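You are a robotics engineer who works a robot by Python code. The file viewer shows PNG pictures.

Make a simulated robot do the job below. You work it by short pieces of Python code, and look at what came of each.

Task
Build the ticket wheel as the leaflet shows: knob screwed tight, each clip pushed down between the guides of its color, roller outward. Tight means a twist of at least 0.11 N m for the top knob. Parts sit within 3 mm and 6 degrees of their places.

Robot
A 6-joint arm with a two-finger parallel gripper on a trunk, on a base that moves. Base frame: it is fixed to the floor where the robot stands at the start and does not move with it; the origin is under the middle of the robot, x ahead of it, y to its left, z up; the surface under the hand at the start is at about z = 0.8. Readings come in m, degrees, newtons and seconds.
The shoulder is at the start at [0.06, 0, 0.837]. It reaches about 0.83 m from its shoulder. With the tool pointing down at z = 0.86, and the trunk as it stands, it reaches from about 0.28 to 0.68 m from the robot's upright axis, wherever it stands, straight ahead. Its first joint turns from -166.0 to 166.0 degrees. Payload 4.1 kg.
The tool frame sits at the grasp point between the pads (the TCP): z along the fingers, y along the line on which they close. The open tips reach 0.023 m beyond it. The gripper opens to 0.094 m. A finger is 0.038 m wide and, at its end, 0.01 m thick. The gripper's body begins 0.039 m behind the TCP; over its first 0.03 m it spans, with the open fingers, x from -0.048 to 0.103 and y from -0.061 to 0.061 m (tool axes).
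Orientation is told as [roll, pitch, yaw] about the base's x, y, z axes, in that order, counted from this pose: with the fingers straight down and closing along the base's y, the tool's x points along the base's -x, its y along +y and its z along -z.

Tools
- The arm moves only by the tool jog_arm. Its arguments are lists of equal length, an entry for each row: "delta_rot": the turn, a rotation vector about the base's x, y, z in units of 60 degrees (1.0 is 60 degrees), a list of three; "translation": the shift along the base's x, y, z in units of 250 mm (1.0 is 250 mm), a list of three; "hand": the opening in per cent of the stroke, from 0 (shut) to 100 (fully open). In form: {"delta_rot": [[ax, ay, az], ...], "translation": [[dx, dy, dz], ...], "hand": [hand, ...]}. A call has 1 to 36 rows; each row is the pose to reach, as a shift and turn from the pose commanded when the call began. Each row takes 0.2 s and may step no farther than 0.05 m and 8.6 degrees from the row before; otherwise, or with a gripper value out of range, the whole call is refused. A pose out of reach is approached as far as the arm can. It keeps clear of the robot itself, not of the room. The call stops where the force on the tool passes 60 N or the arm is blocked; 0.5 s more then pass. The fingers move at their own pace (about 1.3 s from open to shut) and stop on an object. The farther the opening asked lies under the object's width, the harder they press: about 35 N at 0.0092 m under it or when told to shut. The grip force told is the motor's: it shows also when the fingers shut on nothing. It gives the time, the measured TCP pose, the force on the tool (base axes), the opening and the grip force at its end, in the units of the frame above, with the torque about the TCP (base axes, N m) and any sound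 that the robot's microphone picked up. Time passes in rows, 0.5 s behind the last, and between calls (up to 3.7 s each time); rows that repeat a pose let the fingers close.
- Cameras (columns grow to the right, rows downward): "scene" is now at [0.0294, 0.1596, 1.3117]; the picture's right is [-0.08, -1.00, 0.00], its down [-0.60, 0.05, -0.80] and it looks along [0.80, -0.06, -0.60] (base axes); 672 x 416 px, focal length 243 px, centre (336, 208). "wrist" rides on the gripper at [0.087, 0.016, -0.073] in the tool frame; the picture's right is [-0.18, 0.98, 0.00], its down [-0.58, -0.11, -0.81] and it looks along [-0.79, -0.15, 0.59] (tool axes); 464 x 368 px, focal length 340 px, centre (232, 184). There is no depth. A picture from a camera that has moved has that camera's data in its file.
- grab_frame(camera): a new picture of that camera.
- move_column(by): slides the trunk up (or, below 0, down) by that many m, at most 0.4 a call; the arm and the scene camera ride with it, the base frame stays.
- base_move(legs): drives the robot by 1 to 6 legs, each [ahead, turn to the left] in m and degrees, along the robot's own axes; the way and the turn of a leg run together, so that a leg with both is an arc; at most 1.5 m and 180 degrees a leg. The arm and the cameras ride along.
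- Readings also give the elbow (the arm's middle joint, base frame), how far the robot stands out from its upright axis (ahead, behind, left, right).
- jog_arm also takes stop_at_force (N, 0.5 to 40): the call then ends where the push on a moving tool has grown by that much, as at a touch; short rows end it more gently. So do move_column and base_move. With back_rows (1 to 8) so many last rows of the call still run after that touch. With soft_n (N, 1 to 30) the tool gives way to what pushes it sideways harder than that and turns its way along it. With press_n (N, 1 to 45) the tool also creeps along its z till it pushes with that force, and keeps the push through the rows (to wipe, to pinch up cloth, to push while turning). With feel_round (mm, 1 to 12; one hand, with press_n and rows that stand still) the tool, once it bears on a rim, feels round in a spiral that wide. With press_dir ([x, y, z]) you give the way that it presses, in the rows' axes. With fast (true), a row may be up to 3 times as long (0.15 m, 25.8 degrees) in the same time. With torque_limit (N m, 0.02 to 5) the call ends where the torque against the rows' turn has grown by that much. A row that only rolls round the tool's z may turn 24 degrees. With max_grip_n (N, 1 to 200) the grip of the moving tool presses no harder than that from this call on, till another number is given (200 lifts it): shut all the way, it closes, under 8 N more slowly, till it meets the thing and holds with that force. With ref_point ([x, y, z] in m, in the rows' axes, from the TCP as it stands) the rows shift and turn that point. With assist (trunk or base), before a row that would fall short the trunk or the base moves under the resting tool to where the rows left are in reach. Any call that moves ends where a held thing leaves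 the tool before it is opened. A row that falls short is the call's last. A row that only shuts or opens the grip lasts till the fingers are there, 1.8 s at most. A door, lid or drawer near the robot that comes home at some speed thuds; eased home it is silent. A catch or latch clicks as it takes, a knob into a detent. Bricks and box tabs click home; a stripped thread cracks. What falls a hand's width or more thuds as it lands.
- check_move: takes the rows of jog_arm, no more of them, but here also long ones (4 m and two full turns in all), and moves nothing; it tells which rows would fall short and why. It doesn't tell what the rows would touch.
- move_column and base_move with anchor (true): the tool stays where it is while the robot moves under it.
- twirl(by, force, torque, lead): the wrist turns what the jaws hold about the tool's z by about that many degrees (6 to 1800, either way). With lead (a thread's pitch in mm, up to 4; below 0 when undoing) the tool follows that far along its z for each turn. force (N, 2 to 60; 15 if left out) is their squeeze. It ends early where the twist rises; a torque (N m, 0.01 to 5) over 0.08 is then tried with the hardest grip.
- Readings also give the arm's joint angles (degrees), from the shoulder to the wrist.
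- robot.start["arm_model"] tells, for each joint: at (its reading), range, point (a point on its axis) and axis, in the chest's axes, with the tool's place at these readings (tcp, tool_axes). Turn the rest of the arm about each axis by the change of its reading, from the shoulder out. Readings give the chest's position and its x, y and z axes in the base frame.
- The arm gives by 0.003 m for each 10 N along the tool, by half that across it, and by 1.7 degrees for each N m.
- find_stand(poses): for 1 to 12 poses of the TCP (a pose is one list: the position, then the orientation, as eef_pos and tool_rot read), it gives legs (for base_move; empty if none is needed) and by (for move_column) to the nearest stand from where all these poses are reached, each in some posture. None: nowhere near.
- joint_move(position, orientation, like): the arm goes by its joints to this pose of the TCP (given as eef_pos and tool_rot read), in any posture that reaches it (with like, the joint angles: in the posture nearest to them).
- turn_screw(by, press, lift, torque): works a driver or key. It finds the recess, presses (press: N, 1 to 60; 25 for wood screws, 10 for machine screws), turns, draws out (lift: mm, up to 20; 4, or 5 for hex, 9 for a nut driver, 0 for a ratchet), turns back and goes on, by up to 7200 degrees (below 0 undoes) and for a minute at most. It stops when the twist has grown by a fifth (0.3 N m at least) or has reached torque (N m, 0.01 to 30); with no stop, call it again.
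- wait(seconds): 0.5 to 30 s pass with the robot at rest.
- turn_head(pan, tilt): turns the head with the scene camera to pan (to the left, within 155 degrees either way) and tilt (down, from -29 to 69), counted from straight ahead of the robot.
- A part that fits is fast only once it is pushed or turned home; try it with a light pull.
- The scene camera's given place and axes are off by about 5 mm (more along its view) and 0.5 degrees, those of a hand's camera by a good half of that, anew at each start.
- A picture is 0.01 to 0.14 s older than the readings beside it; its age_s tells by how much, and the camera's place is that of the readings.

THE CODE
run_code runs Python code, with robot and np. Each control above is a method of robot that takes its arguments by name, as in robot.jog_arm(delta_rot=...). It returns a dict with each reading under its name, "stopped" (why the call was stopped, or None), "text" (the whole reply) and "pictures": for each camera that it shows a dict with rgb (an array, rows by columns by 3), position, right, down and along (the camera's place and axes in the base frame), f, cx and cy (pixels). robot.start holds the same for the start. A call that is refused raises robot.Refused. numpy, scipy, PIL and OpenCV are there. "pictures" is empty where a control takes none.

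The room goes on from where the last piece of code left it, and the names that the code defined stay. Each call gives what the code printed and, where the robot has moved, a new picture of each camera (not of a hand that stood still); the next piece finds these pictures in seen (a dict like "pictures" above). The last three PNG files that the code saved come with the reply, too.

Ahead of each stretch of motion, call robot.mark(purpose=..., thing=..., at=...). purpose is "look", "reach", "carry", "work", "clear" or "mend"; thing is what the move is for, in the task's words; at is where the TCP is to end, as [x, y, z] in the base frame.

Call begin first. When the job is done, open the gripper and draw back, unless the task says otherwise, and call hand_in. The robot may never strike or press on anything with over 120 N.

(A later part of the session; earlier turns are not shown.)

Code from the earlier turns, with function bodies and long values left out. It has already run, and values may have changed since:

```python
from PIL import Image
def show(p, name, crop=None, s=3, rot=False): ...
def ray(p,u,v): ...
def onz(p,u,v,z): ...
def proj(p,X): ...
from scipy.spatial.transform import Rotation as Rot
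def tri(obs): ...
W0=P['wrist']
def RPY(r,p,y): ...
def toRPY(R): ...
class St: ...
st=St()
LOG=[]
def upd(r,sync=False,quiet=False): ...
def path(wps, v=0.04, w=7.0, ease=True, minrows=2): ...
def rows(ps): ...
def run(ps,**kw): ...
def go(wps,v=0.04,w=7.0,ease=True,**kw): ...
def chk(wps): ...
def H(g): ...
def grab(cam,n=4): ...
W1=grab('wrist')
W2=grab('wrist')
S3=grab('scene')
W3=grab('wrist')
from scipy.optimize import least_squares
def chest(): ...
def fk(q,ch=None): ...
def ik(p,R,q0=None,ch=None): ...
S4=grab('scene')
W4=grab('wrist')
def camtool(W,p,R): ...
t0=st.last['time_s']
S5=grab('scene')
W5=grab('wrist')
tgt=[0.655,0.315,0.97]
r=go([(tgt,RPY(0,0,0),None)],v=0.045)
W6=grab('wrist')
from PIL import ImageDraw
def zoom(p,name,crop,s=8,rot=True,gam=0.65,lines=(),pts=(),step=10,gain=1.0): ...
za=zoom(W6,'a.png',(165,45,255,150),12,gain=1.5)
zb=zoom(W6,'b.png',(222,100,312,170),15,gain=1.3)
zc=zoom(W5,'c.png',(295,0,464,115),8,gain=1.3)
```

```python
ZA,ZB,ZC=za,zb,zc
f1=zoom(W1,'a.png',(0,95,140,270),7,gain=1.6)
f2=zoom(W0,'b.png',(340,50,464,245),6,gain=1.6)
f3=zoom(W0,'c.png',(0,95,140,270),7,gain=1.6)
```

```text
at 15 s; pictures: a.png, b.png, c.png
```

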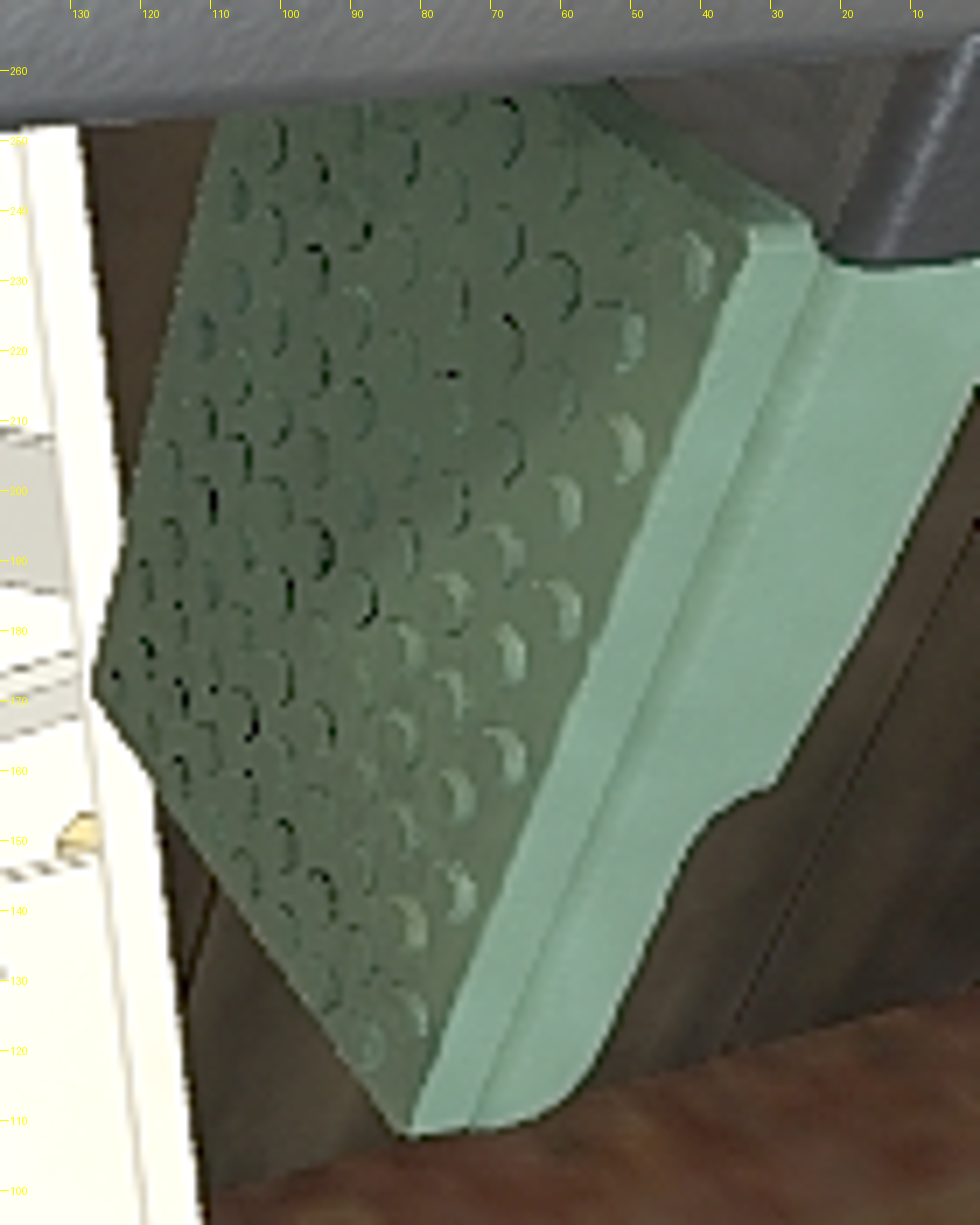

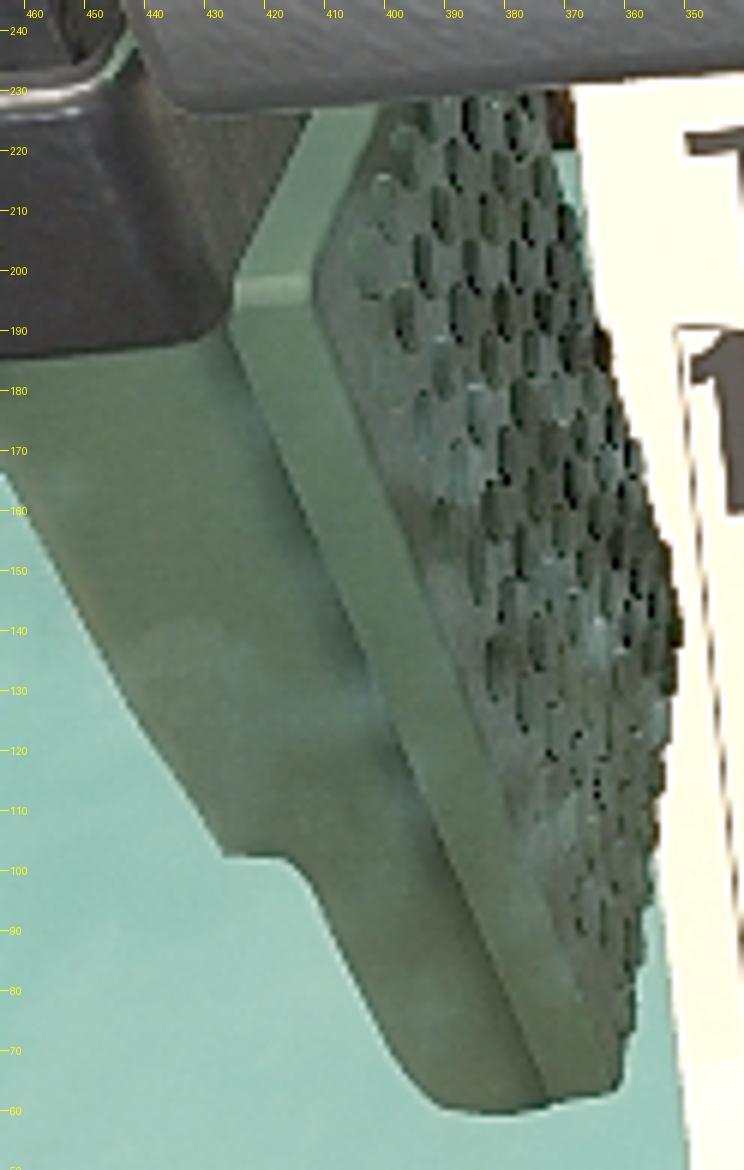

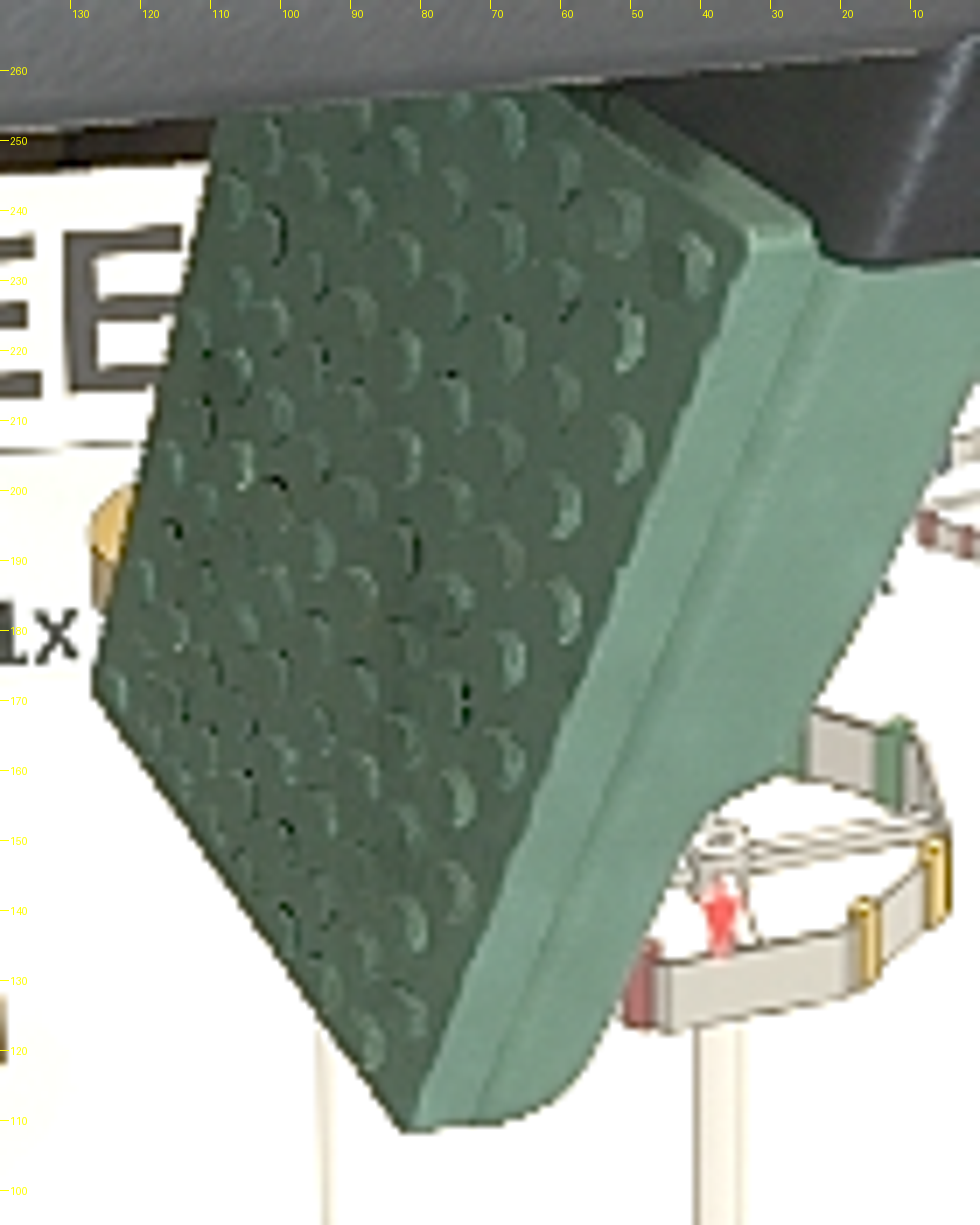

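```python
def Rcam(W): return np.array([W['right'],W['down'],W['along']]).T
CT=np.array([0.0875,0.0163,-0.0737]); CR=Rot.from_rotvec(np.radians([-38.79,-46.79,92.32])).as_matrix()
def mkcam(t,R,rgb=None,f=339.8): return dict(position=np.array(t,float),right=R[:,0],down=R[:,1],along=R[:,2],f=f,cx=232.,cy=184.,rgb=rgb)
PADOBS=[((1,-1,0),f3(407,1140)[1:]),((-1,-1,0),f3(90,693)[1:]),((1,-1,1),f3(753,238)[1:]),((1,1,0),f2(620,1097)[1:]),((-1,1,0),f2(681,610)[1:]),((1,1,1),f2(308,288)[1:])]
c0=mkcam(CT,CR)
for s,uv in PADOBS:
    d=ray(c0,*uv); print(s, CT+d*(s[1]*0.0472-CT[1])/d[1])
def padres(x):
    c=mkcam(CT+x[:3]/1000,Rot.from_rotvec(np.radians(x[3:6])).as_matrix()@CR); o=[]
    for s,uv in PADOBS:
        o+=list((proj(c,np.array([s[0]*x[6],s[1]*x[7],x[9] if s[2] else x[8]])/1000)-uv)/0.7)
    return np.r_[o,x[:3]/3,x[3:6]/0.3,(x[6]-19)/0.5,(x[7]-47.3)/0.25,(x[8]-23)/0.5]
s=least_squares(padres,[0,0,0,0,0,0,19,47.2,23,-23]); print(s.x,s.fun.round(1)); print(np.sqrt(np.diag(np.linalg.inv(s.jac.T@s.jac))))
XP=s.x
```

```text
(1, -1, 0) [ 0.0216 -0.0472  0.0142]
(-1, -1, 0) [-0.0136 -0.0472  0.0145]
(1, -1, 1) [ 0.0214 -0.0472 -0.0337]
(1, 1, 0) [0.0105 0.0472 0.0301]
(-1, 1, 0) [-0.0301  0.0472  0.0291]
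(1, 1, 1) [ 0.0112  0.0472 -0.0268]
[  0.3543   3.0313   3.4732  -0.241    0.0192   0.1219  18.609   47.3727
  22.9035 -27.8348] [ 0.1 -0.3  0.2  0.5 -0.1 -0.4  0.2  0.1 -0.5 -0.3  0.1  0.3  0.1  1.
  1.2 -0.8  0.1  0.4 -0.8  0.3 -0.2]
[0.5756 0.4125 0.8215 0.1313 0.2277 0.1638 0.1951 0.2402 0.4935 0.6205]
at 15 s; pictures: none, as the robot has not moved
```

```python
CT2=CT+XP[:3]/1000; CR2=Rot.from_rotvec(np.radians(XP[3:6])).as_matrix()@CR
def meas(W,r):
    R1=RPY(*r['tool_rot']); R2=Rot.from_matrix(Rcam(W)@CR.T).as_matrix()
    R=Rot.from_matrix([R1,R2]).mean().as_matrix()
    return (np.array(r['eef_pos'])+W['position']-R@CT)/2,R
def camat(p,R,rgb=None):
    c=mkcam(p+R@CT2,R@CR2,rgb); c['p']=np.array(p); c['R']=R.copy(); return c
m5=meas(W5,LOG[5]); m6=meas(W6,LOG[6])
d56=st.p-np.array(LOG[5]['eef_pos'])
print(m5[0],m6[0],m6[0]-m5[0]-d56, toRPY(m5[1]),toRPY(m6[1]))
st.p=(m6[0]+m5[0]+d56)/2; st.R=Rot.from_matrix([m6[1],st.R]).mean().as_matrix(); st.var=0.5
C5=camat(st.p-d56,m5[1],W5['rgb']); C6=camat(st.p,st.R,W6['rgb'])
C4=camat(*meas(W4,LOG[4]),W4['rgb']); C3=camat(*meas(W3,LOG[3]),W3['rgb']); C2=camat(*meas(W2,LOG[2]),W2['rgb'])
_upd=upd
def upd(r,sync=False,quiet=False):
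    _upd(r,sync,quiet)
    if sync or r.get('stopped'): st.var=1e3
    else: st.var+=0.12
    st.fresh=True
    return r
st.fresh=False
def look(n=4):
    W=grab('wrist',n)
    if st.fresh:
        p,R=meas(W,st.last); k=st.var/(st.var+1)
        print('innov mm',((p-st.p)*1000).round(1),'deg',np.degrees(Rot.from_matrix(R@st.R.T).as_rotvec()).round(2))
        st.p=st.p+k*(p-st.p); st.R=Rot.from_rotvec(k*Rot.from_matrix(R@st.R.T).as_rotvec()).as_matrix()@st.R; st.var*=1-k; st.fresh=False
    return camat(st.p,st.R,W['rgb'])
def O(c,z,X,Y): return (c,)+z(X,Y)[1:]
print('board corner',tri([O(C5,ZC,1305,645),(C6,380-948/5,240-381/5),(S5,230+735/5,100+520/5),(S3,200+828/7,110+497/7)]))
print('board corner',tri([O(C5,ZC,1305,645),(C6,380-948/5,240-381/5)]))
print('yel',tri([O(C5,ZC,608,826),O(C6,ZB,132,468)]),tri([O(C5,ZC,966,800),O(C6,ZB,1197,272)]),tri([O(C5,ZC,899,788),O(C6,ZB,990,262)]))
# clip frame: origin mid of top edge of the roller face; a = width axis, u = toward the open end, n = roller side; columns [a,u,n], a = u x n
def clipR(az,tilt,roll): return Rot.from_euler('ZXY',[az-90,tilt,roll],degrees=True).as_matrix()
def cpt(k,D):
    w,L,T,h,lb,pw,p0,p1=D
    s=k[1]
    return np.array({'tf':(s*w/2,0,0),'tb':(s*w/2,0,-T),'bf':(s*w/2,L,0),'hf':(s*w/2,h,0),'hb':(s*w/2,h,-T),'lb':(s*w/2,lb,-T),'p0':(s*pw/2,p0,0.6),'p1':(s*pw/2,p1,0.6)}[k[0]])/1000
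OY=[(('tf',-1),O(C6,ZB,808,660)),(('tf',1),O(C6,ZB,1199,272)),(('tb',-1),O(C6,ZB,852,842)),(('tb',1),O(C6,ZB,1243,437)),(('bf',-1),O(C6,ZB,130,468)),(('hf',-1),O(C6,ZB,553,590)),(('hb',-1),O(C6,ZB,612,768)),(('lb',-1),O(C6,ZB,335,682)),(('p0',-1),O(C6,ZB,697,535)),(('p0',1),O(C6,ZB,990,260)),(('p1',-1),O(C6,ZB,350,428)),(('p1',1),O(C6,ZB,637,190)),
    (('bf',-1),O(C5,ZC,606,826)),(('bf',1),O(C5,ZC,805,659)),(('tf',1),O(C5,ZC,968,800)),(('tb',1),O(C5,ZC,994,860)),(('p0',1),O(C5,ZC,899,788)),(('p1',1),O(C5,ZC,811,714)),(('p1',-1),O(C5,ZC,673,833)),(('hf',1),O(C5,ZC,911,752))]
OB=[(('tf',-1),O(C6,ZA,478,632)),(('tf',1),O(C6,ZA,992,432)),(('tb',-1),O(C6,ZA,497,798)),(('tb',1),O(C6,ZA,1008,592)),(('bf',1),O(C6,ZA,622,98)),(('hf',-1),O(C6,ZA,335,492)),(('hf',1),O(C6,ZA,848,300)),(('lb',-1),O(C6,ZA,230,480)),(('p0',-1),O(C6,ZA,468,490)),(('p0',1),O(C6,ZA,828,355)),(('p1',-1),O(C6,ZA,283,287)),(('p1',1),O(C6,ZA,620,168))]
def clipres(pose,D,obs): 
    R=clipR(*pose[3:]); return np.concatenate([proj(c,pose[:3]/1000+R@cpt(k,D))-[u,v] for k,(c,u,v) in obs])
s=least_squares(lambda x:np.r_[clipres(x[:6],x[12:],OY),clipres(x[6:12],x[12:],OB)],[780,320,820,35,0,0,740,280,820,15,0,0,34,40,10,14,28,24,10,32])
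print(s.x.round(1),np.abs(s.fun).max(),s.fun.std()); print(np.sqrt(np.diag(np.linalg.inv(s.jac.T@s.jac))).round(1)*0.4)
PY,PB,CD=s.x[:6],s.x[6:12],s.x[12:]
for nm,ps in (('Y',PY),('B',PB)):
    print(nm,{k:(ps[:3]+1000*clipR(*ps[3:])@cpt(k,CD)).round(1).tolist() for k in [('tb',-1),('tb',1),('lb',-1),('lb',1),('bf',-1),('bf',1)]})
```

```text
[0.633  0.1602 1.2201] [0.6537 0.3167 0.9722] [-0.0011  0.0013  0.0024] [-0.1363  0.0425  3.9883] [0.1155 0.1181 0.0588]
board corner (array([0.8236, 0.2441, 0.8142]), [array([ 0.3, -2.9]), array([ 0.3, -1.7]), array([ 0.4, -0.8]), array([ 0.1, -0.5])])
board corner (array([0.8274, 0.2433, 0.814 ]), [array([-0.4, -0.4]), array([0.6, 0.6])])
yel (array([0.8031, 0.3593, 0.8226]), [array([-0.7, -0.5]), array([1.1, 0.8])]) (array([0.7918, 0.2947, 0.8378]), [array([-0.7, -0.7]), array([1.1, 1. ])]) (array([0.7959, 0.3066, 0.8369]), [array([-0.6, -0.6]), array([1. , 0.8])])
[777.7 307.5 837.6  45.1 -13.3  -0.9 733.  274.3 837.8  14.1 -15.1  -0.3
  38.9  53.7  13.5  18.6  41.5  27.3  12.3  41.2] 1.291803843594181 0.6095140142653629
[0.36 0.16 0.4  0.4  0.56 0.56 1.2  0.44 1.48 0.44 0.6  0.52 0.24 0.56
 0.2  0.28 0.6  0.28 0.28 0.44]
Y {('tb', -1): [761.8, 318.8, 824.2], ('tb', 1): [789.5, 291.5, 824.8], ('lb', -1): [790.3, 347.4, 814.6], ('lb', 1): [817.9, 320.1, 815.3], ('bf', -1): [800.7, 358.2, 824.9], ('bf', 1): [828.4, 330.9, 825.6]}
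B {('tb', -1): [724.9, 292.2, 824.6], ('tb', 1): [734.4, 254.5, 824.9], ('lb', -1): [763.7, 301.9, 813.8], ('lb', 1): [773.2, 264.2, 814.0], ('bf', -1): [778.6, 305.7, 823.6], ('bf', 1): [788.1, 268.0, 823.9]}
at 15 s; pictures: none, as the robot has not moved
```

```python
def circ(c,r,n=48,R=np.eye(3)):
    t=np.linspace(0,2*np.pi,n); return np.array(c)+(R@np.array([r*np.cos(t),r*np.sin(t),0*t])).T
def fitcirc(obs,z):
    Pn=np.array([onz(c,u,v,z)[:2] for c,u,v in obs])
    s=least_squares(lambda x:np.linalg.norm(Pn-x[:2],axis=1)-x[2],np.r_[Pn.mean(0),0.01]); return s.x,np.abs(s.fun).max()
for zb_ in (0.814,0.808):
    print('board',zb_)
    print(' washer',fitcirc([O(C6,ZA,*q) for q in [(152,930),(200,805),(290,745),(380,727),(570,800),(624,935),(590,1040),(185,1050)]],zb_+0.0105))
    print(' hole',fitcirc([O(C6,ZA,*q) for q in [(305,920),(470,925),(388,1003),(330,982),(445,985)]],zb_+0.0105))
    print(' hole bottom far',onz(*O(C6,ZA,388,946),zb_))
    a=onz(C6,380-972/5,240-1102/5,zb_); b=onz(C6,380-0/5,240-1062/5,zb_); print(' strip foot',a,b,np.degrees(np.arctan2(*(b-a)[[1,0]]))-90)
    nn=np.array([(b-a)[1],-(b-a)[0],0]); nn/=np.linalg.norm(nn)
    d=ray(*O(C6,ZA,888,1178)); top=C6['position']+d*((a-C6['position'])@nn)/(d@nn); print(' strip top near',top,' far',onz(*O(C6,ZA,885,1125),top[2]))
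zp=zoom(W5,'a.png',(145,0,250,170),8,gain=1.5)
```

```text
board 0.814
 washer (array([0.7174, 0.3006, 0.0148]), np.float64(0.0003863557152173347))
 hole (array([0.7169, 0.3007, 0.0052]), np.float64(3.155138942345561e-05))
 hole bottom far [0.7231 0.2992 0.814 ]
 strip foot [0.6784 0.2829 0.814 ] [0.7093 0.414  0.814 ] -13.257361165670659
 strip top near [0.6784 0.283  0.8522]  far [0.6814 0.2823 0.8522]
board 0.808
 washer (array([0.7216, 0.2997, 0.0152]), np.float64(0.0003970456499345146))
 hole (array([0.7211, 0.2997, 0.0053]), np.float64(3.242437321463159e-05))
 hole bottom far [0.7272 0.2983 0.808 ]
 strip foot [0.6814 0.2816 0.808 ] [0.7131 0.4161 0.808 ] -13.257361165670659
 strip top near [0.6814 0.2817 0.8472]  far [0.6844 0.2809 0.8472]
at 15 s; pictures: a.png
```

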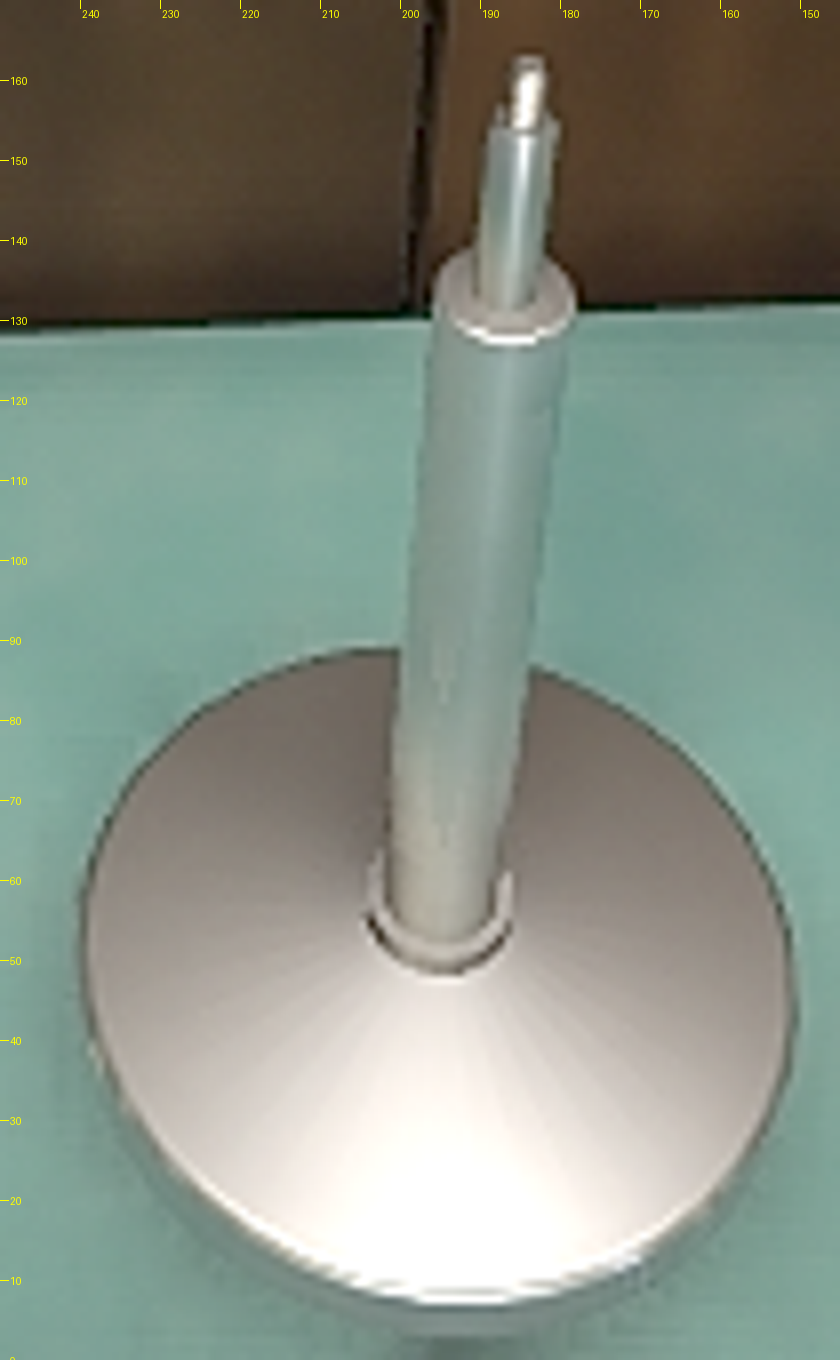

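```python
ZP=zp
yw=-17.0; Rw=RPY(0,0,yw); e1=np.array([np.cos(np.radians(yw)),np.sin(np.radians(yw)),0])
wc=np.array([0.7195,0.300,0.0]); tgt=wc-0.007*e1+[0,0,0.892]
robot.mark(purpose='reach',thing='washer',at=(wc-0.007*e1+[0,0,0.835]).tolist())
r=go([(tgt,Rw,H(0.042))],v=0.025)
C7=look()
za=zoom(C7,'a.png',(90,0,380,240),5,gain=1.5)
```

```text
stop: None | pos [0.7141, 0.3005, 0.8903] rot [0.0, 0.3, -16.9] F [-0.3, 0.3, -0.3] M [-0.02, 0.0, -0.01] gap 0.0414 gf 0.1 q [-13.4, 41.7, 0.0, 109.6, 0.5, 28.9, 51.8] {"joints allow a turn about the tool's z of": [120.0, -220.0]}
innov mm [ 1.4 -1.5 -1.1] deg [0.1  0.24 0.11]
at 17 s; pictures: scene, wrist, a.png
```

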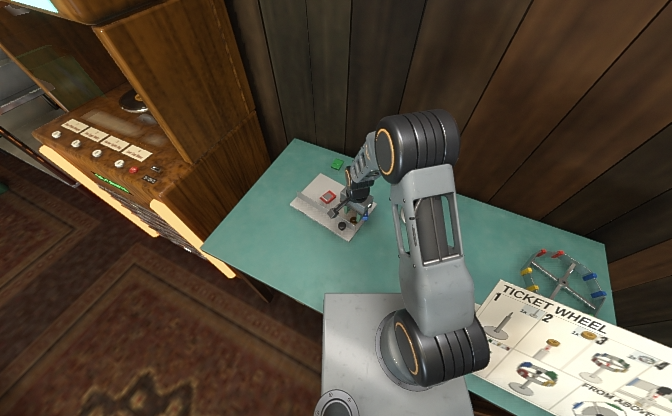

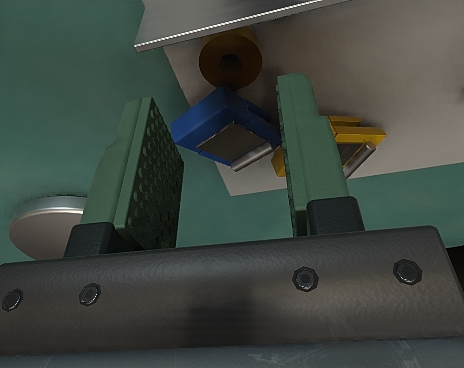

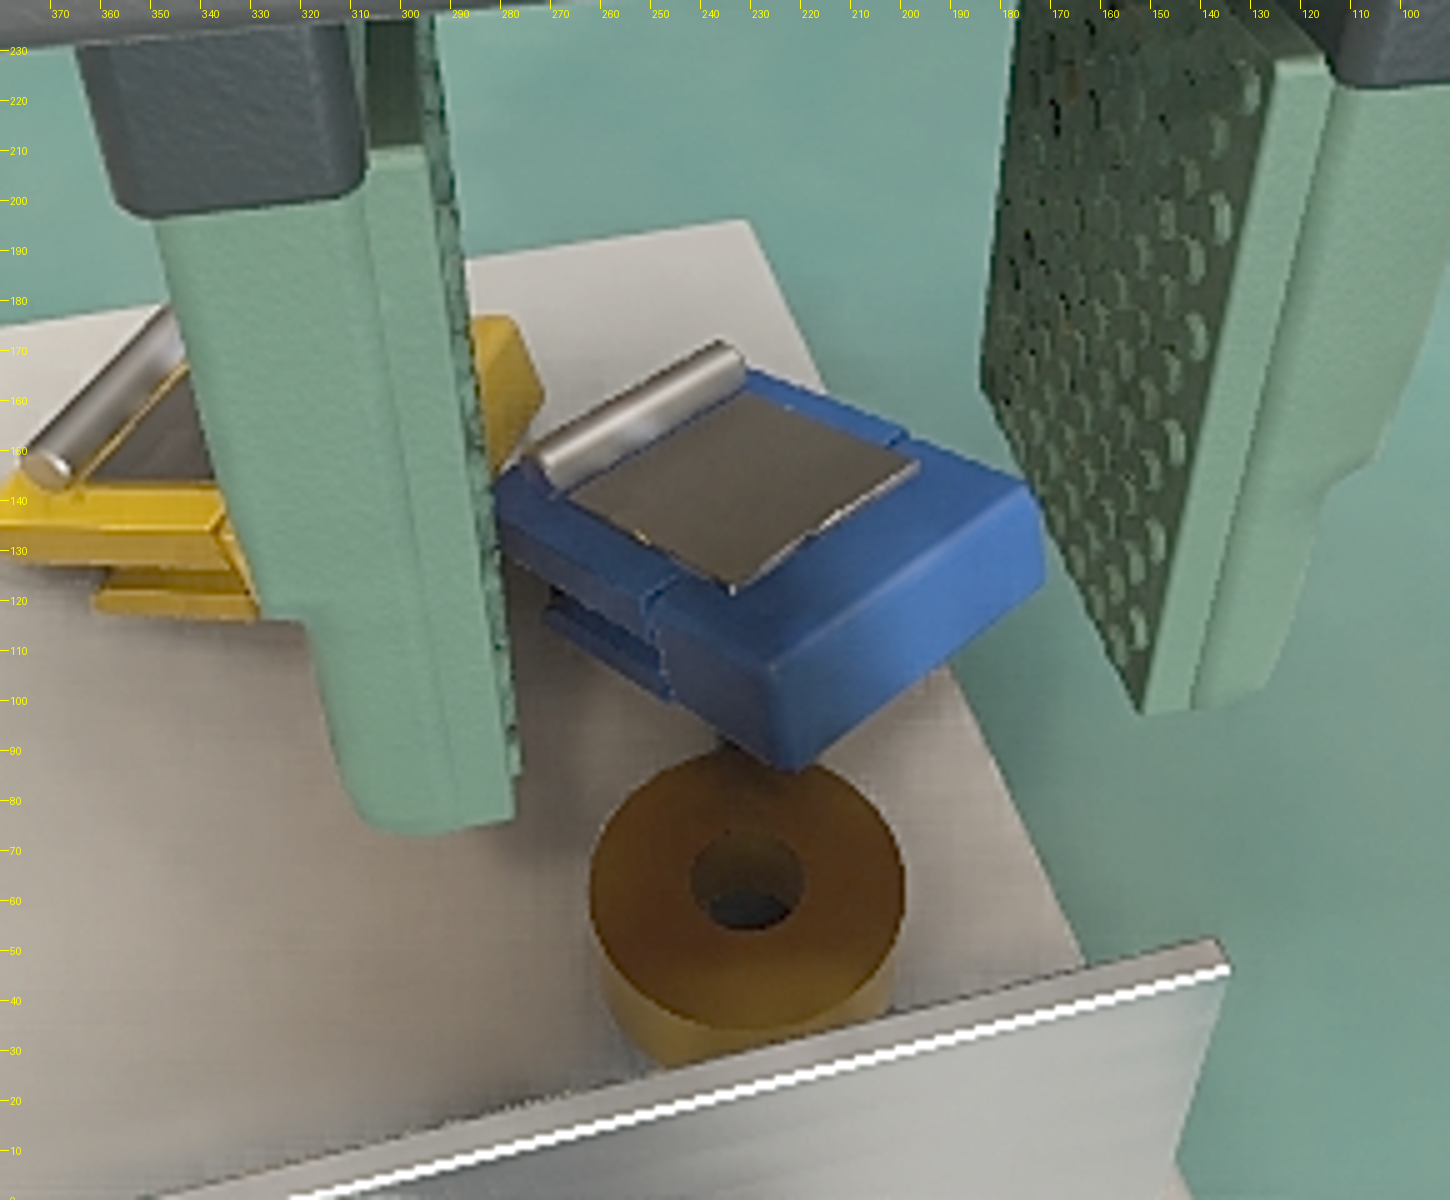

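```python
Z7=za
OB+= [(k,O(C7,Z7,*q)) for k,q in [(('tf',-1),(773,668)),(('tf',1),(1036,487)),(('tb',-1),(791,779)),(('tb',1),(1047,578)),(('hf',-1),(642,600)),(('hb',-1),(673,704)),(('hf',1),(906,432)),(('lb',-1),(543,621)),(('p0',-1),(733,588)),(('p0',1),(918,460)),(('p1',-1),(566,495)),(('p1',1),(749,388))]]
OY+= [(k,O(C7,Z7,*q)) for k,q in [(('tf',1),(510,316)),(('tb',1),(546,396)),(('hf',-1),(208,531)),(('hb',-1),(259,620)),(('lb',-1),(95,611)),(('p1',-1),(80,480))]]
PTS={'bc':[O(C5,ZC,1305,645),(C6,380-948/5,240-381/5),O(C7,Z7,747,219)],'sn':[O(C6,ZA,888,1172),O(C7,Z7,1231,970)],'sf':[O(C6,ZA,885,1125),O(C7,Z7,1217,936)]}
WO=[O(C6,ZA,*q) for q in [(152,930),(200,805),(290,745),(380,727),(570,800),(624,935),(590,1040),(185,1050)]]+[O(C7,Z7,*q) for q in [(588,895),(620,808),(700,756),(860,790),(907,890),(880,970),(750,1029),(630,985)]]
WI=[O(C6,ZA,*q) for q in [(305,920),(470,925),(388,1003),(330,982),(445,985)]]+[O(C7,Z7,*q) for q in [(690,882),(805,882),(748,931),(712,920),(785,919)]]
PAD2=[((1,-1,0),Z7(1141,718)[1:]),((-1,-1,0),Z7(978,385)[1:]),((1,-1,1),Z7(1277,66)[1:]),((1,1,0),Z7(514,820)[1:]),((1,1,1),Z7(422,155)[1:])]
def circres(c,u,v,cen,r):
    X=onz(c,u,v,cen[2]); return (np.linalg.norm(X[:2]-cen[:2])-r)*c['f']/((X-c['position'])@c['along'])
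def BA(cams,model,x0,mount=False,sp=0.6,sr=0.08):
    n=len(x0)
    def mk(x):
        if mount: m=x[-11:]; ct=CT+m[:3]/1000; cr=Rot.from_rotvec(np.radians(m[3:6])).as_matrix()@CR
        else: ct,cr=CT2,CR2
        D={}
        for i,c in enumerate(cams):
            e=x[n+6*i:n+6*i+6]; R=Rot.from_rotvec(np.radians(e[3:])).as_matrix()@c['R']; p=c['p']+e[:3]/1000
            D[id(c)]=mkcam(p+R@ct,R@cr,c['rgb']); D[id(c)]['p']=p; D[id(c)]['R']=R
        return D
    def f(x):
        D=mk(x); o=[np.ravel(model(x[:n],lambda c:D[id(c)]))/0.5,(x[n:n+6*len(cams)].reshape(-1,6)/[sp,sp,sp,sr,sr,sr]).ravel()]
        if mount:
            m=x[-11:]; o.append(padres(m[:10])); c=mkcam(CT+m[:3]/1000,Rot.from_rotvec(np.radians(m[3:6])).as_matrix()@CR)
            for s_,uv in PAD2: o.append((proj(c,np.array([s_[0]*m[6],s_[1]*m[10],m[9] if s_[2] else m[8]])/1000)-uv)/0.6)
            o.append([(m[7]-m[10]-(94.3-41.4)/2)/0.1])
        return np.concatenate(o)
    s=least_squares(f,np.r_[x0,np.zeros(6*len(cams)),np.r_[XP[:10],21] if mount else []])
    sd=np.sqrt(np.diag(np.linalg.pinv(s.jac.T@s.jac)))
    print('x',s.x[:n].round(2),'\nsd',sd[:n].round(2),'\ncam corr\n',s.x[n:n+6*len(cams)].reshape(-1,6).round(2),'\nrms',s.fun.std().round(2),'max',np.abs(s.fun).max().round(1))
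    if mount: print('mount',s.x[-11:].round(2),sd[-11:].round(2))
    return s.x,mk(s.x)
def model(x,G):
    g=lambda obs:[(k,(G(o[0]),)+tuple(o[1:])) for k,o in obs]
    o=[clipres(x[:6],x[12:20],g(OY)),clipres(x[6:12],x[12:20],g(OB))]
    for i,k in enumerate(PTS):
        for c,u,v in PTS[k]: o.append(proj(G(c),x[20+3*i:23+3*i]/1000)-[u,v])
    o.append([circres(G(c),u,v,x[29:32]/1000,x[32]/1000) for c,u,v in WO]); o.append([circres(G(c),u,v,x[29:32]/1000,x[33]/1000) for c,u,v in WI])
    return np.concatenate(o)
x,D=BA([C5,C6,C7],model,np.r_[PY,PB,CD,827,243,814,678,283,852,681,282,852,718,300,824,15,5.3],mount=True)
X7=x
for nm,ps in (('Y',x[:6]),('B',x[6:12])):
    print(nm,{k:(ps[:3]+1000*clipR(*ps[3:])@cpt(k,x[12:20])).round(1).tolist() for k in [('tf',-1),('tb',-1),('tb',1),('lb',-1),('lb',1)]})
```

```text
x [776.08 308.8  838.93  45.08 -13.64   0.11 732.17 275.21 838.69  14.98
 -14.07   0.71  38.95  52.58  13.34  18.63  41.35  27.42  12.08  40.5
 826.2  244.13 813.93 678.1  284.06 853.   680.32 283.56 853.67 717.27
 301.65 824.43  14.76   5.33] 
sd [1.41 0.61 1.39 0.44 0.52 0.56 1.08 0.69 1.34 0.38 0.45 0.44 0.31 0.66
 0.18 0.25 0.56 0.28 0.23 0.44 1.64 0.96 1.52 0.91 0.77 1.61 0.93 0.78
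 1.62 1.17 0.63 1.72 0.16 0.11] 
cam corr
 [[-0.21 -0.2  -0.2  -0.05  0.04  0.03]
 [ 0.15  0.71  0.3   0.05 -0.03  0.03]
 [ 0.07 -0.51 -0.1  -0.01  0.02 -0.04]] 
rms 0.83 max 3.0
mount [  0.77   2.99   2.52  -0.29   0.17   0.06  18.56  47.78  22.93 -28.29
  21.46] [0.45 0.26 0.69 0.09 0.15 0.12 0.15 0.17 0.49 0.57 0.14]
Y {('tf', -1): [762.3, 322.6, 839.0], ('tb', -1): [760.1, 320.3, 826.0], ('tb', 1): [787.6, 292.8, 825.9], ('lb', -1): [788.4, 348.8, 816.3], ('lb', 1): [816.0, 321.3, 816.2]}
B {('tf', -1): [727.2, 294.0, 838.9], ('tb', -1): [724.0, 293.4, 826.0], ('tb', 1): [734.0, 255.7, 825.5], ('lb', -1): [762.8, 303.7, 815.9], ('lb', 1): [772.7, 266.1, 815.5]}
at 17 s; pictures: none, as the robot has not moved
```

```python
def padres(x):
    c=mkcam(CT+x[:3]/1000,Rot.from_rotvec(np.radians(x[3:6])).as_matrix()@CR); o=[]
    for s,uv in PADOBS:
        o+=list((proj(c,np.array([s[0]*x[6],s[1]*x[7],x[9] if s[2] else x[8]])/1000)-uv)/0.7)
    return np.r_[o,x[:3]/3,x[3:6]/0.3,(x[6]-19)/0.5,(x[7]-47.6)/0.6,(x[8]-23)/0.4]
x,D=BA([C5,C6,C7],model,X7[:34],mount=True); X7=x; XP=x[-11:]
CT2=CT+XP[:3]/1000; CR2=Rot.from_rotvec(np.radians(XP[3:6])).as_matrix()@CR
for c in (C2,C3,C4,C5,C6,C7): c.update(camat(c['p'],c['R'],c['rgb']))
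CD=x[12:20]
wc=x[29:32]/1000-x[34+12:34+15]/1000
tgt=wc-0.007*e1; tgt[2]=wc[2]-0.008+0.023
print(tgt)
r=go([(tgt+[0,0,0.036],Rw,None)],v=0.012)
r=go([(tgt,Rw,None)],v=0.005,ease=False,stop_at_force=4)
if not r['stopped']:
    r=run([(st.p,st.R,0)],max_grip_n=15)
C8=look()
za=zoom(C8,'a.png',(90,0,380,240),5,gain=1.5)
```

```text
x [775.64 308.96 839.44  45.06 -13.65   0.1  731.67 275.35 839.22  14.96
 -14.07   0.69  38.98  52.63  13.35  18.65  41.4   27.45  12.09  40.54
 825.75 244.24 814.48 677.55 284.22 853.53 679.78 283.73 854.19 716.77
 301.82 824.92  14.78   5.34] 
sd [1.42 0.62 1.37 0.44 0.52 0.56 1.1  0.69 1.32 0.38 0.45 0.44 0.31 0.66
 0.18 0.25 0.56 0.28 0.23 0.44 1.65 0.96 1.51 0.94 0.77 1.6  0.96 0.79
 1.61 1.19 0.63 1.71 0.16 0.11] 
cam corr
 [[-0.2  -0.17 -0.19 -0.04  0.03  0.03]
 [ 0.15  0.78  0.31  0.05 -0.03  0.03]
 [ 0.06 -0.61 -0.13 -0.01  0.02 -0.04]] 
rms 0.81 max 3.0
mount [  1.43   3.15   1.87  -0.29   0.15   0.07  18.69  48.11  22.97 -28.62
  21.69] [0.52 0.27 0.69 0.09 0.15 0.12 0.16 0.22 0.4  0.51 0.17]
[0.71   0.3045 0.84  ]
stop: None | pos [0.7119, 0.3044, 0.876] rot [0.0, 0.2, -16.9] F [-0.1, -0.3, 0.5] M [0.03, 0.03, -0.01] gap 0.0414 gf 0.0 q [-13.9, 44.0, 0.0, 109.1, 0.4, 27.0, 52.3] {"joints allow a turn about the tool's z of": [120.0, -220.0]}
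stop: None | pos [0.7103, 0.3034, 0.8369] rot [0.0, 0.2, -16.9] F [0.4, 0.0, 1.1] M [0.05, 0.0, 0.01] gap 0.0414 gf 0.0 q [-14.1, 49.8, 0.0, 107.1, 0.5, 23.2, 52.3] {"joints allow a turn about the tool's z of": [120.0, -220.0]}
stop: None | pos [0.7103, 0.3038, 0.8367] rot [0.1, 0.2, -16.9] F [0.6, -0.1, -0.8] M [-0.02, -0.01, 0.01] gap 0.0289 gf 13.3 q [-14.1, 49.9, 0.0, 107.0, 0.4, 23.1, 52.4] {'mean force': [-0.16, -0.05, -0.14], "joints allow a turn about the tool's z of": [120.0, -220.0]}
innov mm [-0.3 -0.3 -2.3] deg [0.09 0.14 0.16]
at 22 s; pictures: scene, wrist, a.png
```

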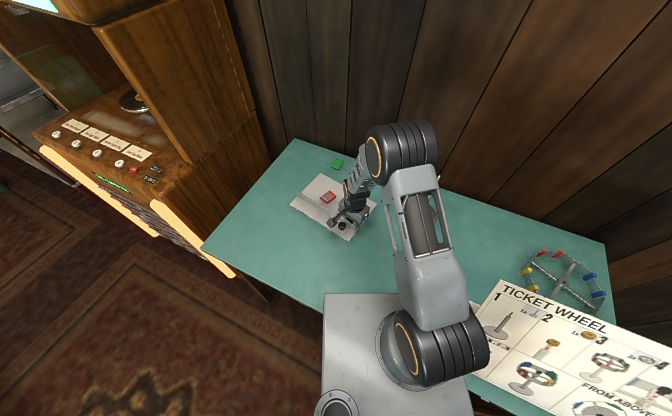

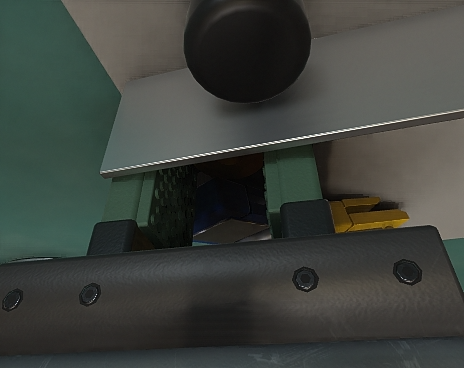

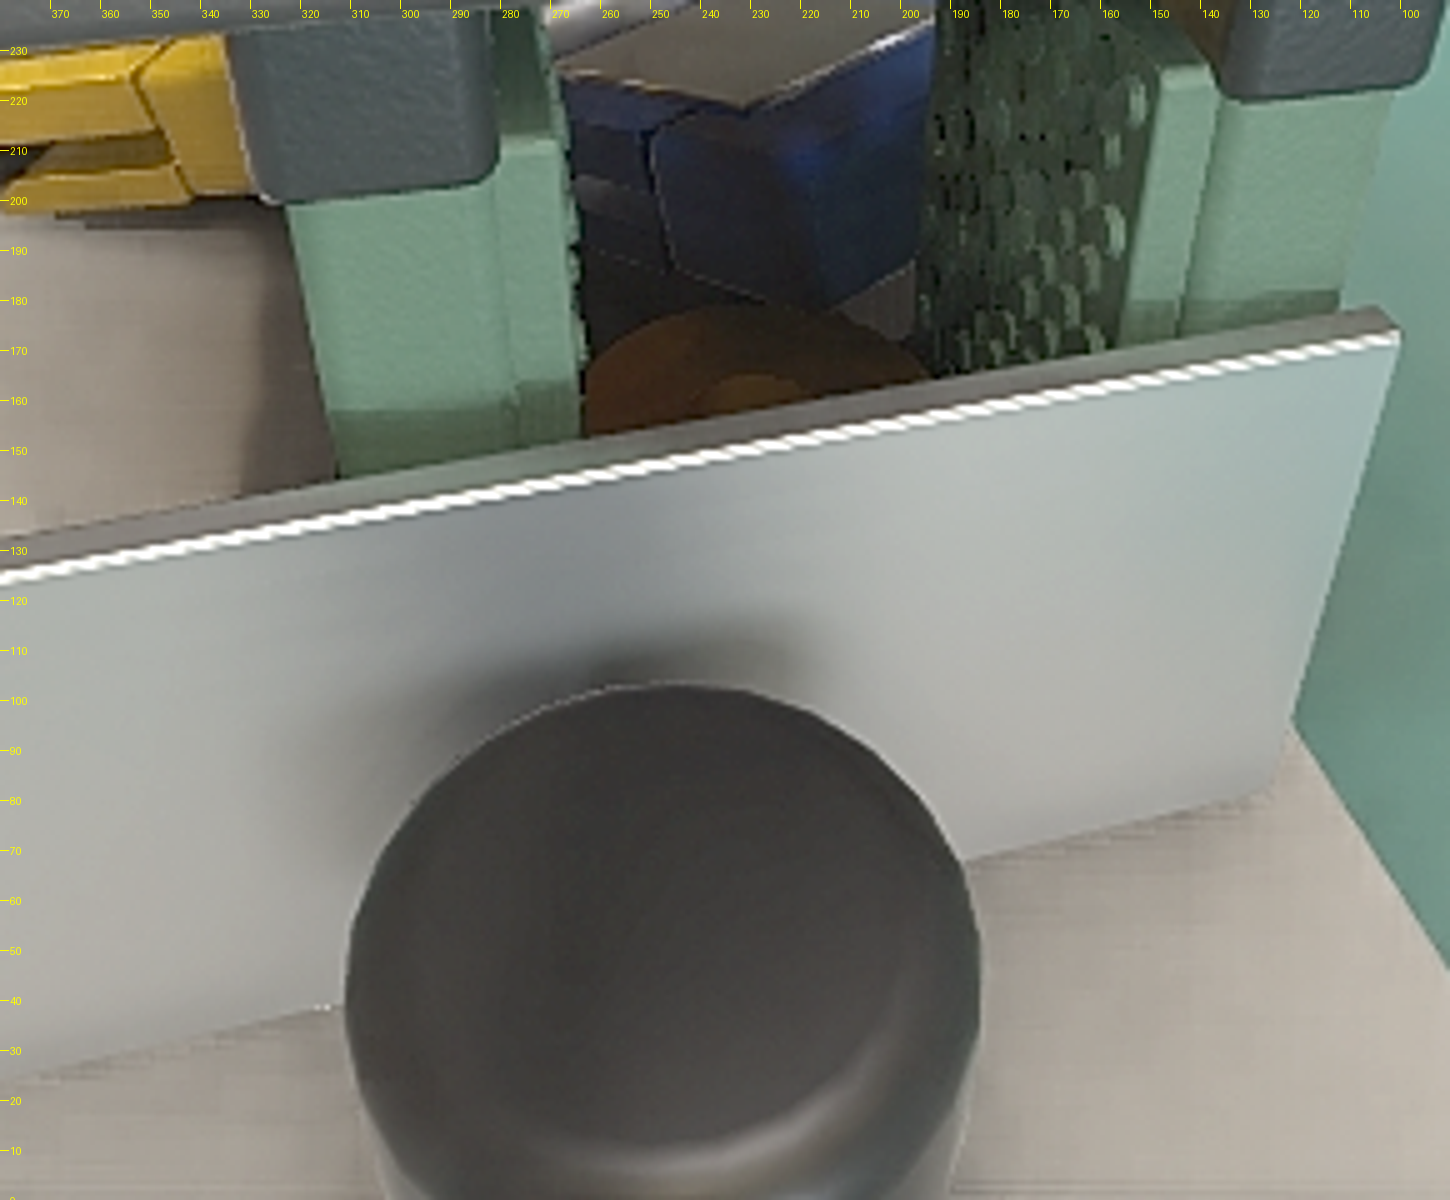

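```python
Z8=za
PTS['sn'].append(O(C8,Z8,1401,336)); PTS['sf'].append(O(C8,Z8,1378,304))
PTS['foot']=[(C6,380-972/5,240-1102/5),O(C8,Z8,1277,786)]
OY+= [(k,O(C8,Z8,*q)) for k,q in [(('hf',-1),(133,80)),(('hb',-1),(196,207))]]
OB+= [(k,O(C8,Z8,*q)) for k,q in [(('hf',-1),(648,128)),(('hb',-1),(672,272)),(('p0',-1),(744,104)),(('p1',-1),(553,68))]]
KO=[O(C8,Z8,*q) for q in [(410,808),(500,722),(600,686),(680,681),(780,702),(880,760),(950,850)]]+[(C6,380-a/5,240-b/5) for a,b in [(525,1062),(570,1014),(630,998),(690,1015),(730,1060)]]
def model(x,G):
    g=lambda obs:[(k,(G(o[0]),)+tuple(o[1:])) for k,o in obs]
    o=[clipres(x[:6],x[12:20],g(OY)),clipres(x[6:12],x[12:20],g(OB))]
    for i,k in enumerate(PTS):
        j=20+3*i if i<3 else 34
        for c,u,v in PTS[k]: o.append(proj(G(c),x[j:j+3]/1000)-[u,v])
    o.append([circres(G(c),u,v,x[29:32]/1000,x[32]/1000) for c,u,v in WO]); o.append([circres(G(c),u,v,x[29:32]/1000,x[33]/1000) for c,u,v in WI])
    o.append([0.5*circres(G(c),u,v,x[37:40]/1000,x[40]/1000) for c,u,v in KO])
    return np.concatenate(o)
x,D=BA([C5,C6,C7,C8],model,np.r_[X7[:34],678,284,814,660,330,845,15],mount=True,sp=0.8); X8=x
c8=D[id(C8)]
for nm,X in (('strip far',x[26:29]),('washer',x[29:32]),('blue corner',x[6:9]+1000*clipR(*x[9:12])@cpt(('tb',-1),x[12:20]))): print(nm,(c8['R'].T@(X-1000*c8['p'])).round(1))
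```

```text
x [776.65 308.81 838.59  44.74 -13.75  -0.49 731.48 275.39 839.78  14.8
 -14.47   0.72  38.97  53.    13.51  18.71  41.79  27.34  12.18  40.68
 826.55 243.73 814.04 677.47 284.32 853.91 679.86 283.7  854.25 716.65
 301.81 825.31  14.75   5.33 677.1  284.24 815.62 672.3  331.5  840.84
  14.01] 
sd [1.27 0.61 1.17 0.4  0.49 0.5  1.   0.67 1.14 0.36 0.39 0.4  0.29 0.62
 0.15 0.23 0.5  0.27 0.21 0.4  1.55 0.92 1.41 0.78 0.66 1.14 0.79 0.67
 1.13 1.12 0.63 1.56 0.15 0.11 0.91 0.82 1.56 1.1  0.6  1.75 0.38] 
cam corr
 [[-0.15 -0.37 -0.27 -0.05  0.02  0.01]
 [ 0.23  0.89  0.3   0.03 -0.01  0.01]
 [ 0.16 -0.69 -0.11 -0.02  0.04 -0.02]
 [-0.24  0.17  0.08  0.02 -0.04  0.  ]] 
rms 0.8 max 3.4
mount [  1.54   3.25   1.92  -0.26   0.1    0.11  18.71  48.14  22.97 -28.61
  21.72] [0.52 0.27 0.69 0.09 0.15 0.12 0.16 0.22 0.4  0.51 0.17]
strip far [ 22.5 -28.6 -15.1]
washer [-7.5 -0.6 13.8]
blue corner [-16.2  -6.6  12.2]
at 22 s; pictures: none, as the robot has not moved
```

```python
XP=x[-11:]; CT2=CT+XP[:3]/1000; CR2=Rot.from_rotvec(np.radians(XP[3:6])).as_matrix()@CR
for c in (C2,C3,C4,C5,C6,C7,C8): c.update(camat(c['p'],c['R'],c['rgb']))
CD=x[12:20]
hub=onz(C3,464-654/3,368-996/3,0.834)
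for q in [(510,985),(803,1022),(676,881),(638,1100)]:
    d=onz(C3,464-q[0]/3,368-q[1]/3,0.828); print(d, np.degrees(np.arctan2(*(d-hub)[[1,0]])))
robot.mark(purpose='carry',thing='washer',at=[0.83,0.09,1.01])
es=np.array([0.23,0.973,0]); en=np.array([0.973,-0.23,0])
p1=st.p+0.007*es-0.002*en+[0,0,0.001]
ps=path([(p1,None,None)],v=0.0025,ease=False)
p2=p1+[0,0,0.012]+0.002*es
ps+=[(p1+[0,0,0.004]+0.001*es,st.R,0),(p2,st.R,0),(p2+[0,0,0.015],st.R,0),(p2+[0,0,0.04],st.R,0)]
sv=(st.p,st.R); st.p=ps[-1][0]
ps+=path([([0.725,0.27,1.03],RPY(0,0,-22),None),([0.775,0.135,1.095],RPY(0,0,-28),None)],v=0.045)
st.p,st.R=sv
r=run(ps)
C9=look()
za=zoom(C9,'a.png',(130,0,340,200),7,gain=1.5)
S9=grab('scene'); zoom(S9,'b.png',(285,150,385,250),10,rot=False,gam=1)
```

```text
[ 0.7876 -0.3036  0.828 ] 62.64075784686027
[ 0.6952 -0.4755  0.828 ] -119.15191391932987
[ 0.825  -0.4347  0.828 ] -28.478984091971046
[ 0.6861 -0.3604  0.828 ] 152.42700710015768
stop: stopped in row 16: the held thing left the tool; the commanded pose is now the measured one | pos [0.7722, 0.1381, 1.0932] rot [0.0, -0.4, -27.8] F [0.3, 0.4, 0.1] M [0.04, -0.02, 0.01] gap 0.0131 gf 0.1 q [9.9, 15.2, 0.0, 108.8, -0.2, 55.6, 39.8] {"joints allow a turn about the tool's z of": [130.0, -210.0], 'heard': 'thud', 'stopped in row 16': 'the held thing left the tool; the commanded pose is now the measured one'}
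innov mm [0.2 0.5 0.5] deg [ 0.11 -0.01 -0.01]
at 26 s; pictures: scene, wrist, a.png, b.png
```

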